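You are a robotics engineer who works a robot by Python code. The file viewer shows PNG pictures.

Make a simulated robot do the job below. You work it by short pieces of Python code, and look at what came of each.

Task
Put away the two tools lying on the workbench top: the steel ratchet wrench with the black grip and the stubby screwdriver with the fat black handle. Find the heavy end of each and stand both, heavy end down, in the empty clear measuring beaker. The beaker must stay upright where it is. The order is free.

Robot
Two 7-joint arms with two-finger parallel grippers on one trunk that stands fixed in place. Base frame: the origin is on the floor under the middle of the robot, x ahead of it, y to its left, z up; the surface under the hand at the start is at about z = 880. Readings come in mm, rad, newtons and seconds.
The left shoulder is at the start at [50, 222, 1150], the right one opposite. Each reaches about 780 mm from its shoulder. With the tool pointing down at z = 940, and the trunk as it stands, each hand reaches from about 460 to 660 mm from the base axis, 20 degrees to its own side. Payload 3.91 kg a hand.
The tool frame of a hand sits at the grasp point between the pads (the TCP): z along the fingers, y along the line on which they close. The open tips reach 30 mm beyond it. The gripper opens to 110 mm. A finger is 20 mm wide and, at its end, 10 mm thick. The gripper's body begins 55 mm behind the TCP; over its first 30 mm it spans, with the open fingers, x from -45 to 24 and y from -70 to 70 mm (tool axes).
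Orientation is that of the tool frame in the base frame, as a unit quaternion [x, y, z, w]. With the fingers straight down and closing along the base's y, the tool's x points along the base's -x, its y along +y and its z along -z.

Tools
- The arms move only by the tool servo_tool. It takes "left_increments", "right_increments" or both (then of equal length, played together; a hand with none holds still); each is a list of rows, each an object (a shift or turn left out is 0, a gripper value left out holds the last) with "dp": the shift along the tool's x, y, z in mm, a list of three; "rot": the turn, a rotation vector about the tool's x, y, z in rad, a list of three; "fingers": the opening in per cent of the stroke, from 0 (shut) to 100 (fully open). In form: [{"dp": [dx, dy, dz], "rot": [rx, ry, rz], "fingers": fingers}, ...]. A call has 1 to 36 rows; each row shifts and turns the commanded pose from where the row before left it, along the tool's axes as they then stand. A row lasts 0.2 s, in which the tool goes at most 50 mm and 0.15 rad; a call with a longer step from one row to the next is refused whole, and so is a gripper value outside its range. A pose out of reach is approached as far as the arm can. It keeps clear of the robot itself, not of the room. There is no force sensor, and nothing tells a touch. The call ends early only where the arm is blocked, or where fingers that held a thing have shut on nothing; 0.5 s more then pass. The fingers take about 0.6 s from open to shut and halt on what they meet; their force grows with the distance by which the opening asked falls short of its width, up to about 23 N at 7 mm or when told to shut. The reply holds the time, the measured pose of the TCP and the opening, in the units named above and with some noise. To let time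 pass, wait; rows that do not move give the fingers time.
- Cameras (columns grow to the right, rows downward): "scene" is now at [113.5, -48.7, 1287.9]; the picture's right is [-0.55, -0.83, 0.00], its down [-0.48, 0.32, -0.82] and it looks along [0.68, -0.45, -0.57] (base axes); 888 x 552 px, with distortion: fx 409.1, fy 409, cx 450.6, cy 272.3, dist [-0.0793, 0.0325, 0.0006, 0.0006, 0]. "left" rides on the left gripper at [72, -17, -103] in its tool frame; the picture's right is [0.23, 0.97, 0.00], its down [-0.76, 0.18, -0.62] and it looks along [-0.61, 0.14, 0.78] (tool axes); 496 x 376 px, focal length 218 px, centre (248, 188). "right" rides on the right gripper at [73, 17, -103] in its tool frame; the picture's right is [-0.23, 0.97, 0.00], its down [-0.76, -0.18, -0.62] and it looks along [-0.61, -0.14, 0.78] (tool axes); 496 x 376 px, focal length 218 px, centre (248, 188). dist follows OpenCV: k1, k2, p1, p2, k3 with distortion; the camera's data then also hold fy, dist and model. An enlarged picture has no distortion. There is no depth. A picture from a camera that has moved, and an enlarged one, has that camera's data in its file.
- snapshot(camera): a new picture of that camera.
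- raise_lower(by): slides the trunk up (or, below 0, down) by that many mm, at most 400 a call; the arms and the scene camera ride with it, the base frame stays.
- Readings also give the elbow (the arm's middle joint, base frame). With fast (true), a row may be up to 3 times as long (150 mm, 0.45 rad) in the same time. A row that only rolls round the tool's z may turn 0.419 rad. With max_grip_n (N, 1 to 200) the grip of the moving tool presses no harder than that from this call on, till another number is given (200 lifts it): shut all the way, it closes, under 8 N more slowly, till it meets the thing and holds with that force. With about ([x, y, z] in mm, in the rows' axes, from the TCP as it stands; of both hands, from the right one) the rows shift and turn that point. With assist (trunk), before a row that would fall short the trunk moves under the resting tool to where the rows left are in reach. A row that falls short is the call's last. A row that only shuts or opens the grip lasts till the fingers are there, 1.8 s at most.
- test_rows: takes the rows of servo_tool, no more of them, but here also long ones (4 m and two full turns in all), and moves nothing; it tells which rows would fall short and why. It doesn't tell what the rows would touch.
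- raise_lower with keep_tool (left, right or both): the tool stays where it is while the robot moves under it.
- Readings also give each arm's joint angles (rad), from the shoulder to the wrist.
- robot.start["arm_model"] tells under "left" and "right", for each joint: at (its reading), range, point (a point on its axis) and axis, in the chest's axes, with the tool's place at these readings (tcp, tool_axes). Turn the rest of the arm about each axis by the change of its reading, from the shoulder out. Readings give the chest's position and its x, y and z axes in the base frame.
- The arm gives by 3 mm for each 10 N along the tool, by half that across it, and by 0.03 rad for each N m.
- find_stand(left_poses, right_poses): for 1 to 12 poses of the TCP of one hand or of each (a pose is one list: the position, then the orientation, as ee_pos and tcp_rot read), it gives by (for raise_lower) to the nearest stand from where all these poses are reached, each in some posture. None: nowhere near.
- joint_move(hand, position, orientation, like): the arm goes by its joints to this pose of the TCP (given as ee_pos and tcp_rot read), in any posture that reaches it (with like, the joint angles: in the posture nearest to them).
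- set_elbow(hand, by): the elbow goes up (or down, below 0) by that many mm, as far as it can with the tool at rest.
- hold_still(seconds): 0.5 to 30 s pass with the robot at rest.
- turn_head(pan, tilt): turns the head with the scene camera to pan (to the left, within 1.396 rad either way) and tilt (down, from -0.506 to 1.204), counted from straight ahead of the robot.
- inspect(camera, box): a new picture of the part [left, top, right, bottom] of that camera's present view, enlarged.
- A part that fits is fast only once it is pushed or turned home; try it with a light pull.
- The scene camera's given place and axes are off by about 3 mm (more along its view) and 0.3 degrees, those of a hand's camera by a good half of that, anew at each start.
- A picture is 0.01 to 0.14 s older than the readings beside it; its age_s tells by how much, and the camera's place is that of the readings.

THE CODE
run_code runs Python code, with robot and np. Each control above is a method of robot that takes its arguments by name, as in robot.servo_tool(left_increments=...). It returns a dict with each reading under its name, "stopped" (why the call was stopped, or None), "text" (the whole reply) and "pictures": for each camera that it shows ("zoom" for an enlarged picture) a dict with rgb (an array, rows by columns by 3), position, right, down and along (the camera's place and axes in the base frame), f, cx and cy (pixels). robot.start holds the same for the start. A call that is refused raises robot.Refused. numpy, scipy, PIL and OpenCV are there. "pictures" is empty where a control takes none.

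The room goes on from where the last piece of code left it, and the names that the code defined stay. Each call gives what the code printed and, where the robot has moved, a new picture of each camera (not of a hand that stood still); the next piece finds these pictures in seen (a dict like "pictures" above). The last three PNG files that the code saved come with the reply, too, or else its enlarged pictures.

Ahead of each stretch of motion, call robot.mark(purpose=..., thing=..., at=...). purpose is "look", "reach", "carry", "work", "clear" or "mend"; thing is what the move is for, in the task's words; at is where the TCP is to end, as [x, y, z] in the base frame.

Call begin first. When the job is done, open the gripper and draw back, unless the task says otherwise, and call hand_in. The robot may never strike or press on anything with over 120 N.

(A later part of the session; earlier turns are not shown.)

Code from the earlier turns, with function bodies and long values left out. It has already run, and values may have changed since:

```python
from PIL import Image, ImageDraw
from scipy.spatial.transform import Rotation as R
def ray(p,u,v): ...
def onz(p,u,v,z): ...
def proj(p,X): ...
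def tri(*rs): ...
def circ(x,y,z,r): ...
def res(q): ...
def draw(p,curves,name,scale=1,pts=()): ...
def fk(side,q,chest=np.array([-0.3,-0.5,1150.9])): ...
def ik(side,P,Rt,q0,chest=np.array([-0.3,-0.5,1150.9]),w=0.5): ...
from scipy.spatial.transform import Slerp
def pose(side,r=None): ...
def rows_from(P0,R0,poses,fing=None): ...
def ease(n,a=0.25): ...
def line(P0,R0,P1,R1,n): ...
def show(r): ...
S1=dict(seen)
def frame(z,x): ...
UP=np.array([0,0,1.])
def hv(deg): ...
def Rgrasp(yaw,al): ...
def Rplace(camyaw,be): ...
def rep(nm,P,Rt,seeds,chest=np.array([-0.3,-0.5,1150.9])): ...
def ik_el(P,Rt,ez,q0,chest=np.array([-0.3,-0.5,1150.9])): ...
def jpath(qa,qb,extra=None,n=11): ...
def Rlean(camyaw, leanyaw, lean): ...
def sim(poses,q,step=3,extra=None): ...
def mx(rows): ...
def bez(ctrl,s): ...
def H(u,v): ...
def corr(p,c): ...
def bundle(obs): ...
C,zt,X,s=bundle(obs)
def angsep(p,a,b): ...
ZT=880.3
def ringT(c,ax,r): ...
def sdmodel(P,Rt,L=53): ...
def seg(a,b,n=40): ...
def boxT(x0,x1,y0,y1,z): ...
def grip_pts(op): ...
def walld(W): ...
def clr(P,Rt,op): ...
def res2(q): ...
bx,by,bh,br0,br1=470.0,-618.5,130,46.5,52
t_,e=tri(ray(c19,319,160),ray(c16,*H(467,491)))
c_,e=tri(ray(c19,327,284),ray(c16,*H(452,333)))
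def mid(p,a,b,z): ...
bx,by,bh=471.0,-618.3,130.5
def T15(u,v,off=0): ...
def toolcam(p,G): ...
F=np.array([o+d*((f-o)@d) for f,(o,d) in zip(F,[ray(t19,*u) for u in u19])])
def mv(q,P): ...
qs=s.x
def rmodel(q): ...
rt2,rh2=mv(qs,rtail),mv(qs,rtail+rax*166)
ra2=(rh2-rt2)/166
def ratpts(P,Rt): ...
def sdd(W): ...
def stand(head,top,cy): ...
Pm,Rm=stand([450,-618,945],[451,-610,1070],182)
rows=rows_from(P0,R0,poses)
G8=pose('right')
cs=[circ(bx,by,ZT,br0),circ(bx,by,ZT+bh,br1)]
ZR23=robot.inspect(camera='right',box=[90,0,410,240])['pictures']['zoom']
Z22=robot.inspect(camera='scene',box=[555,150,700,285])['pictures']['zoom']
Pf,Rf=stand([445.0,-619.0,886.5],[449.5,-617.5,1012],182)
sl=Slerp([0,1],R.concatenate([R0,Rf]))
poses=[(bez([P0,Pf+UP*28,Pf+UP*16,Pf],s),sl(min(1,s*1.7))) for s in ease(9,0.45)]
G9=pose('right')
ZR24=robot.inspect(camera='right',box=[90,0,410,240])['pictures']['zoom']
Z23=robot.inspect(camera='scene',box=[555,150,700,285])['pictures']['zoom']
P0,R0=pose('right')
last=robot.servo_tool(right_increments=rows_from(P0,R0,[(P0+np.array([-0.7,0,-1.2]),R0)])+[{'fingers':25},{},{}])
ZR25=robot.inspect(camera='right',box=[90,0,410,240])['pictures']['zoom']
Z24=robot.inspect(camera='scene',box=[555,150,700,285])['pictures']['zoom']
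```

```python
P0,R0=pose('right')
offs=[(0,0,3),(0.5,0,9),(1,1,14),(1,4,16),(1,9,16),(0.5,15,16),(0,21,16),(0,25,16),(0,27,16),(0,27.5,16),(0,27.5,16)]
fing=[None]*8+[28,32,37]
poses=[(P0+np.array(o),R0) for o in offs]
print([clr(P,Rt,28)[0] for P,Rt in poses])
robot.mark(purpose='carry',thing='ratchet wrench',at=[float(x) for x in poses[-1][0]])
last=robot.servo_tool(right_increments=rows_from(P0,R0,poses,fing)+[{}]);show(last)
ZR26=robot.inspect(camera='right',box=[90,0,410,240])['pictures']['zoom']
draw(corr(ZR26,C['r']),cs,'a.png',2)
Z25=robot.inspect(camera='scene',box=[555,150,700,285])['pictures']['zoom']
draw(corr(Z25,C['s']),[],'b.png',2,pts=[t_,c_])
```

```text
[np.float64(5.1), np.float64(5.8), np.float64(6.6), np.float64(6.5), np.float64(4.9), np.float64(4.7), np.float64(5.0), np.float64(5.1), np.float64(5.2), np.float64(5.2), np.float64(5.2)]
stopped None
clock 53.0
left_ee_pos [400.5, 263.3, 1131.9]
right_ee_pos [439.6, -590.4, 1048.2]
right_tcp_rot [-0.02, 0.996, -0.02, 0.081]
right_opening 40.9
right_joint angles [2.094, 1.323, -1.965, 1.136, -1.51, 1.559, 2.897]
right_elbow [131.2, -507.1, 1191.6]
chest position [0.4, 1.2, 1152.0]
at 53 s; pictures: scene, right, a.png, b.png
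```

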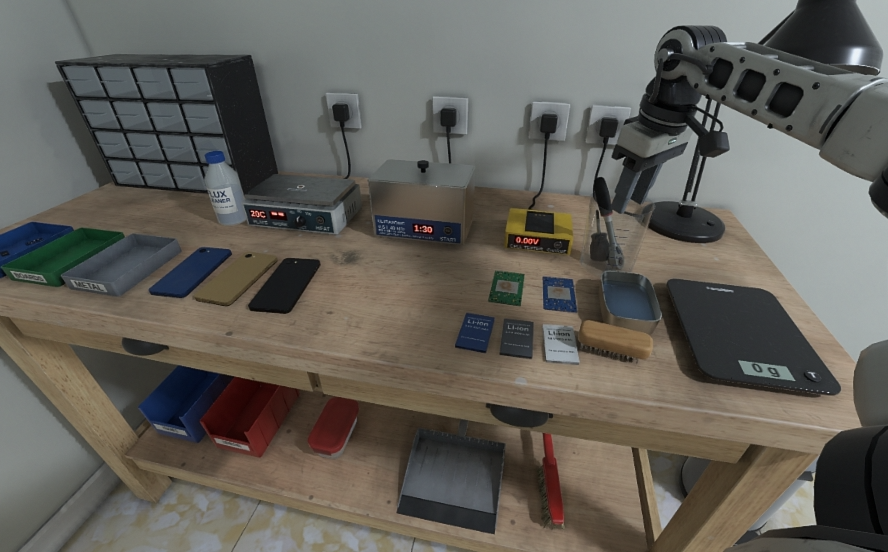

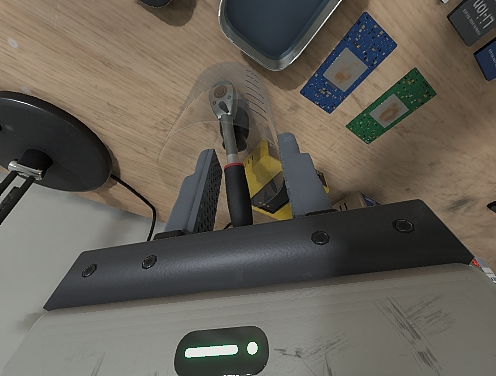

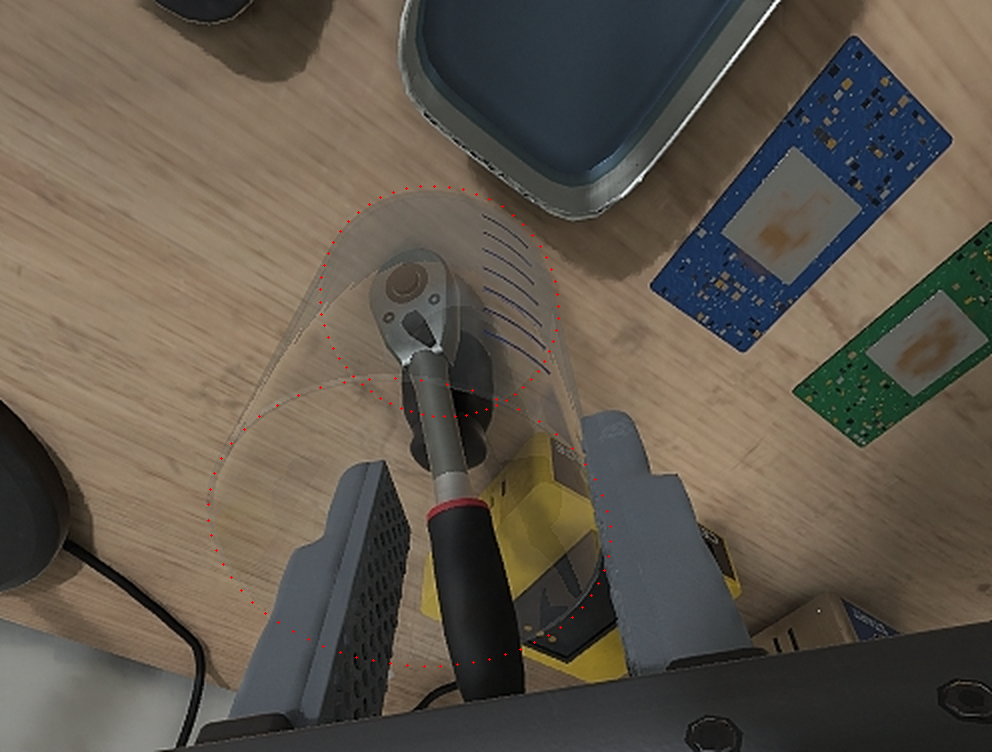

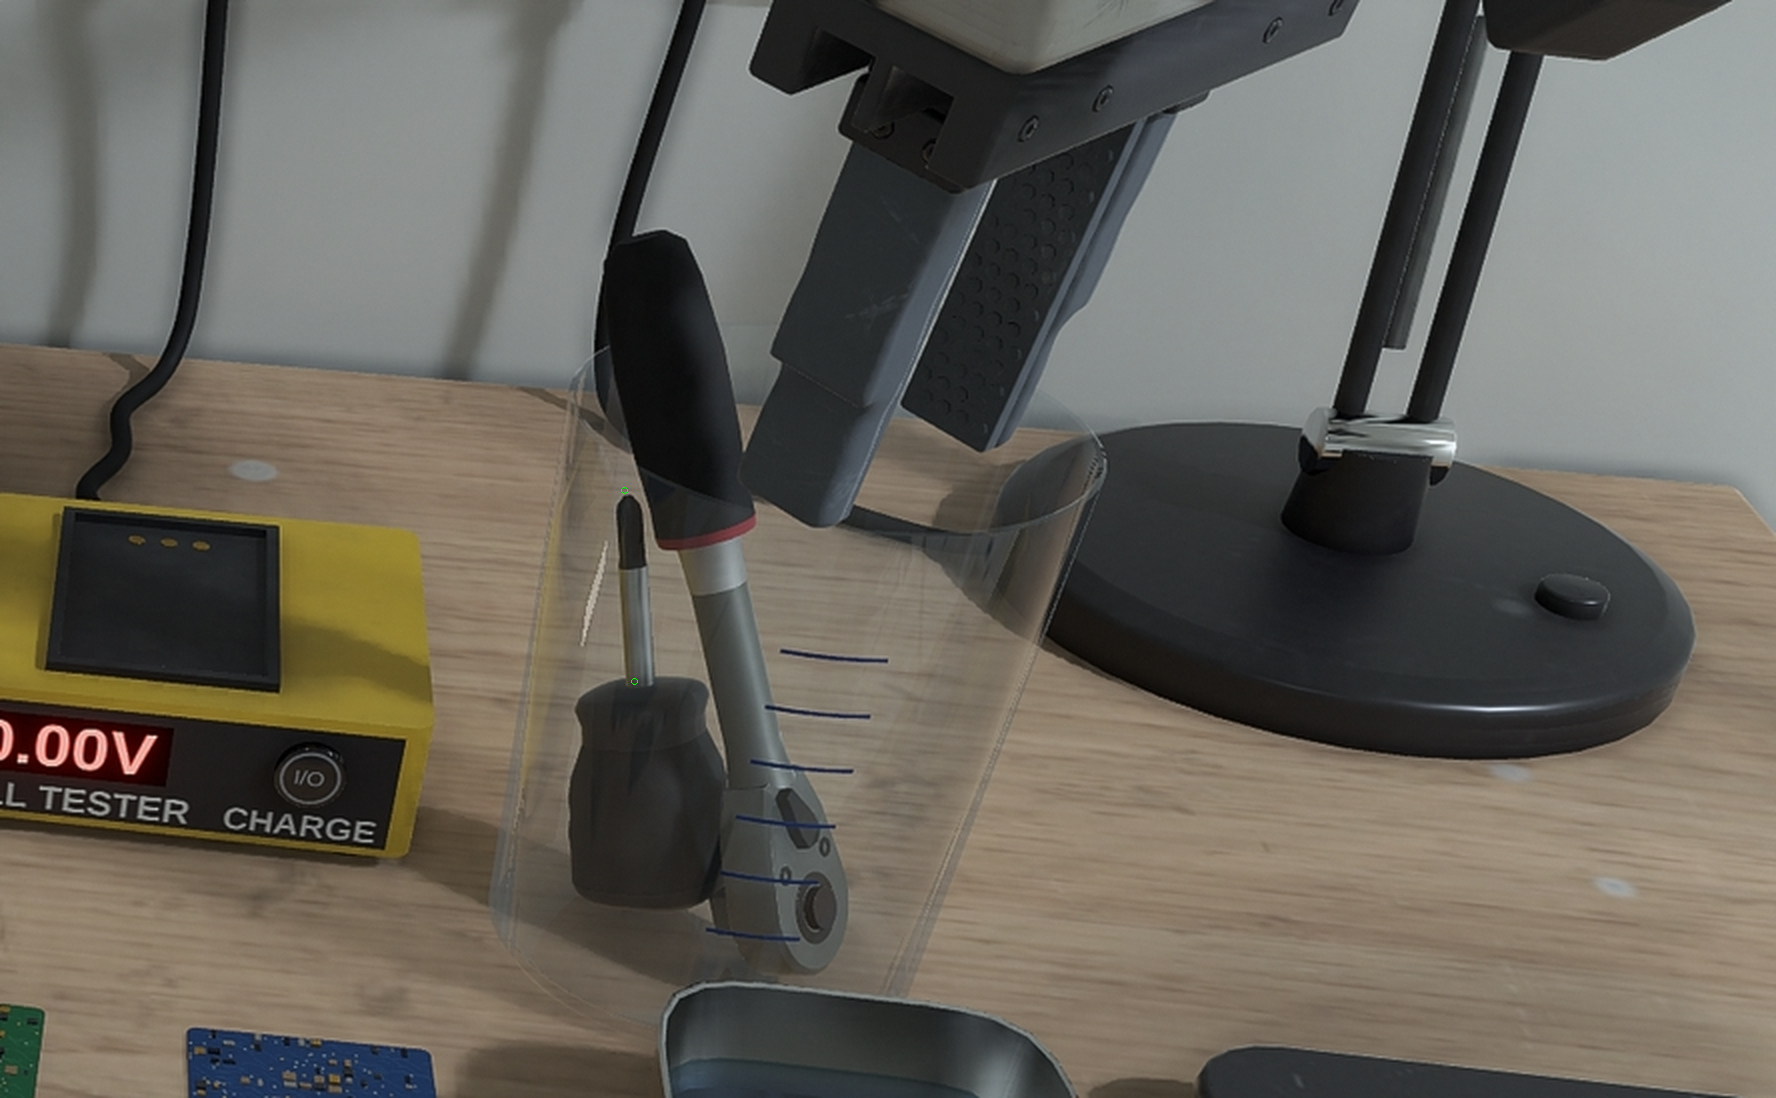

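```python
c25,c26=corr(Z25,C['s']),corr(ZR26,C['r'])
b_,e=tri(ray(c25,*H(820,909)),ray(c26,*H(404,278)));print('button',b_,e)
r_,e=tri(ray(c25,*H(707,530)),ray(c26,*H(459,516)));print('ring',r_,e)
d=r_-b_;print('tilt approx',np.degrees(np.arccos(d[2]/np.linalg.norm(d)))-5.5)
P0,R0=pose('right')
Pe=np.array([385,-470,1140.]);Re=Rplace(215,3)
sl=Slerp([0,1],R.concatenate([R0,Re]))
ss=ease(10,0.3)
poses=[(bez([P0,P0+np.array([-15,10,70]),Pe],s),sl(min(1,s))) for s in ss]
rows=rows_from(P0,R0,poses,[37+63*min(1,max(0,(s-0.2)/0.6)) for s in ss]);print(mx(rows))
sim(poses,np.array(last['right_joint angles']),2)
t=robot.test_rows(right_increments=rows);print(t['text'])
if t['text'].startswith('every row'):
    robot.mark(purpose='clear',thing='ratchet wrench and beaker',at=[float(x) for x in Pe])
    last=robot.servo_tool(right_increments=rows);show(last)
    last=robot.hold_still(seconds=2)
    Z26=robot.inspect(camera='scene',box=[555,150,700,285])['pictures']['zoom']
    Image.fromarray(np.hstack([Z25['rgb'][:,200:620],Z26['rgb'][:,200:620]])).resize((1260,824),Image.LANCZOS).save('a.png')
    sc=robot.snapshot(camera='scene')['pictures']['scene']
    Image.fromarray(np.clip(np.abs(sc['rgb'].astype(int)-S1['scene']['rgb'].astype(int))*3,0,255).astype('uint8')).save('b.png')
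```

```text
button [ 444.194 -623.644  901.718] [0.6, 0.6]
ring [ 485.168 -610.62   980.948] [1.0, 1.0]
tilt approx 22.98647381014482
(np.float64(25.075108268391165), np.float64(0.07599982655851584))
0 e0.0 [ 2.1   1.31 -1.96  1.12 -1.51  1.57  2.87] tcp [ 438. -589. 1053.] wr [ 408. -583. 1241.] el [ 135. -504. 1192.] 
2 e0.0 [ 2.15  1.31 -1.94  1.13 -1.51  1.67  2.77] tcp [ 431. -580. 1079.] wr [ 405. -577. 1267.] el [ 134. -503. 1199.] 
4 e0.0 [ 2.22  1.31 -1.92  1.22 -1.5   1.79  2.7 ] tcp [ 418. -555. 1106.] wr [ 398. -556. 1295.] el [ 129. -504. 1203.] 
6 e0.0 [ 2.27  1.33 -1.89  1.36 -1.47  1.89  2.69] tcp [ 402. -517. 1127.] wr [ 388. -521. 1316.] el [ 123. -506. 1205.] 
8 e0.0 [ 2.3   1.34 -1.87  1.5  -1.41  1.95  2.72] tcp [ 388. -478. 1138.] wr [ 379. -483. 1328.] el [ 119. -506. 1205.] 
9 e0.0 [ 2.31  1.34 -1.86  1.53 -1.4   1.96  2.73] tcp [ 385. -470. 1140.] wr [ 377. -476. 1330.] el [ 118. -507. 1206.] 
every row is in reach
stopped None
clock 55.9
left_ee_pos [400.5, 263.2, 1131.9]
right_ee_pos [383.9, -469.2, 1141.8]
right_tcp_rot [-0.303, 0.953, 0.01, 0.024]
right_opening 110.0
right_joint angles [2.335, 1.34, -1.883, 1.532, -1.388, 1.962, 2.737]
right_elbow [118.2, -507.0, 1206.0]
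chest position [0.4, 1.2, 1151.7]
at 58 s; pictures: scene, right, a.png, b.png
```

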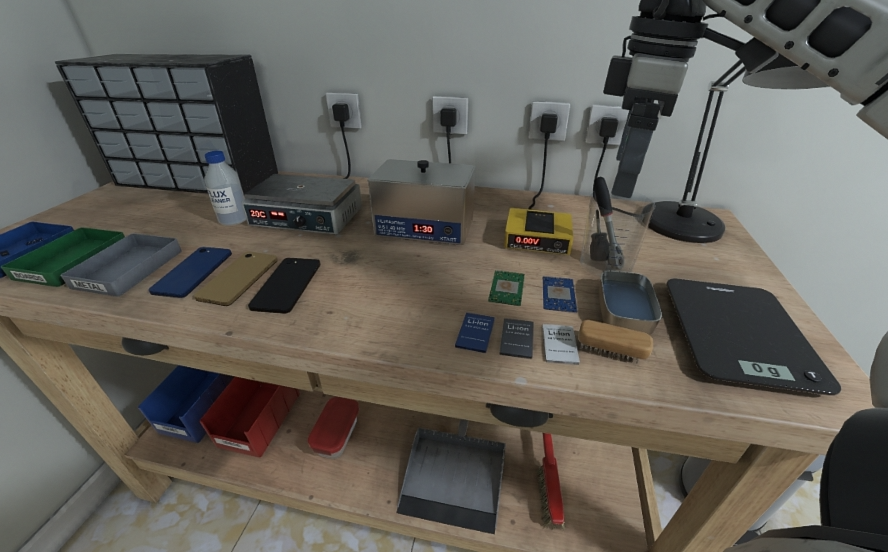

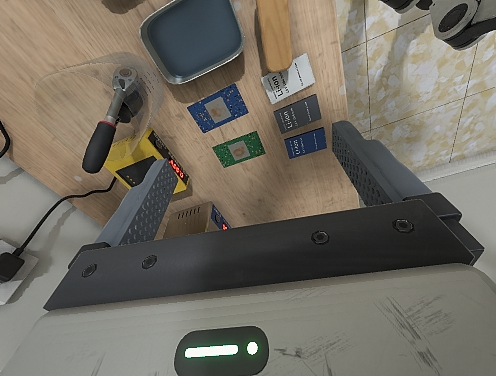

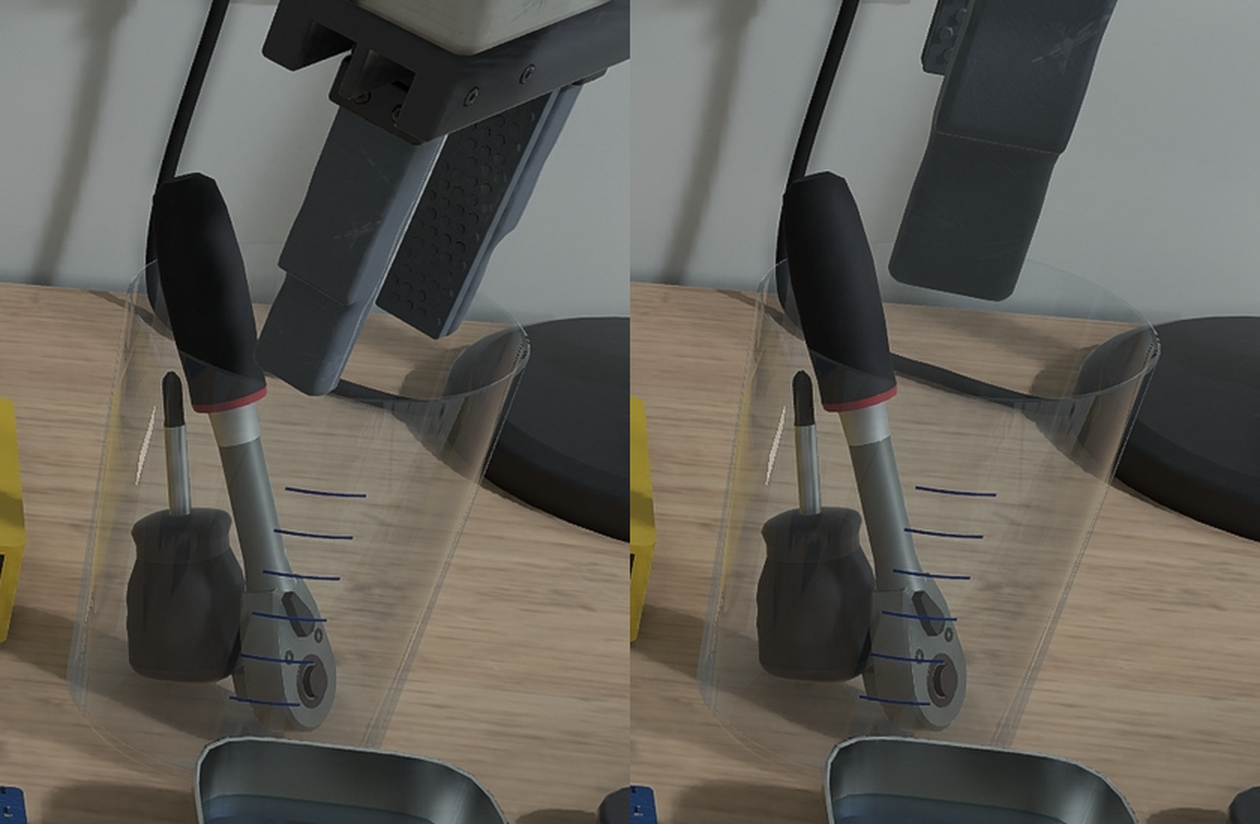

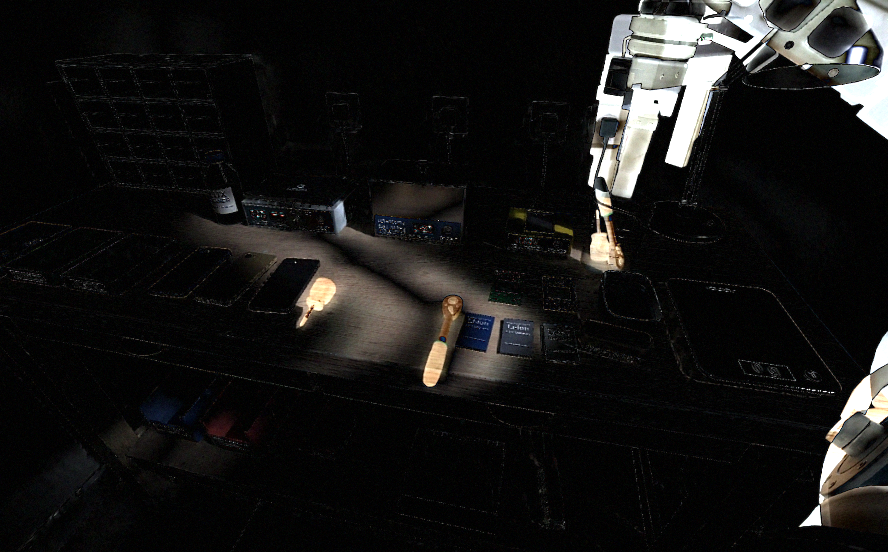

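Request:
hand_in()

```text
Handed in.
```

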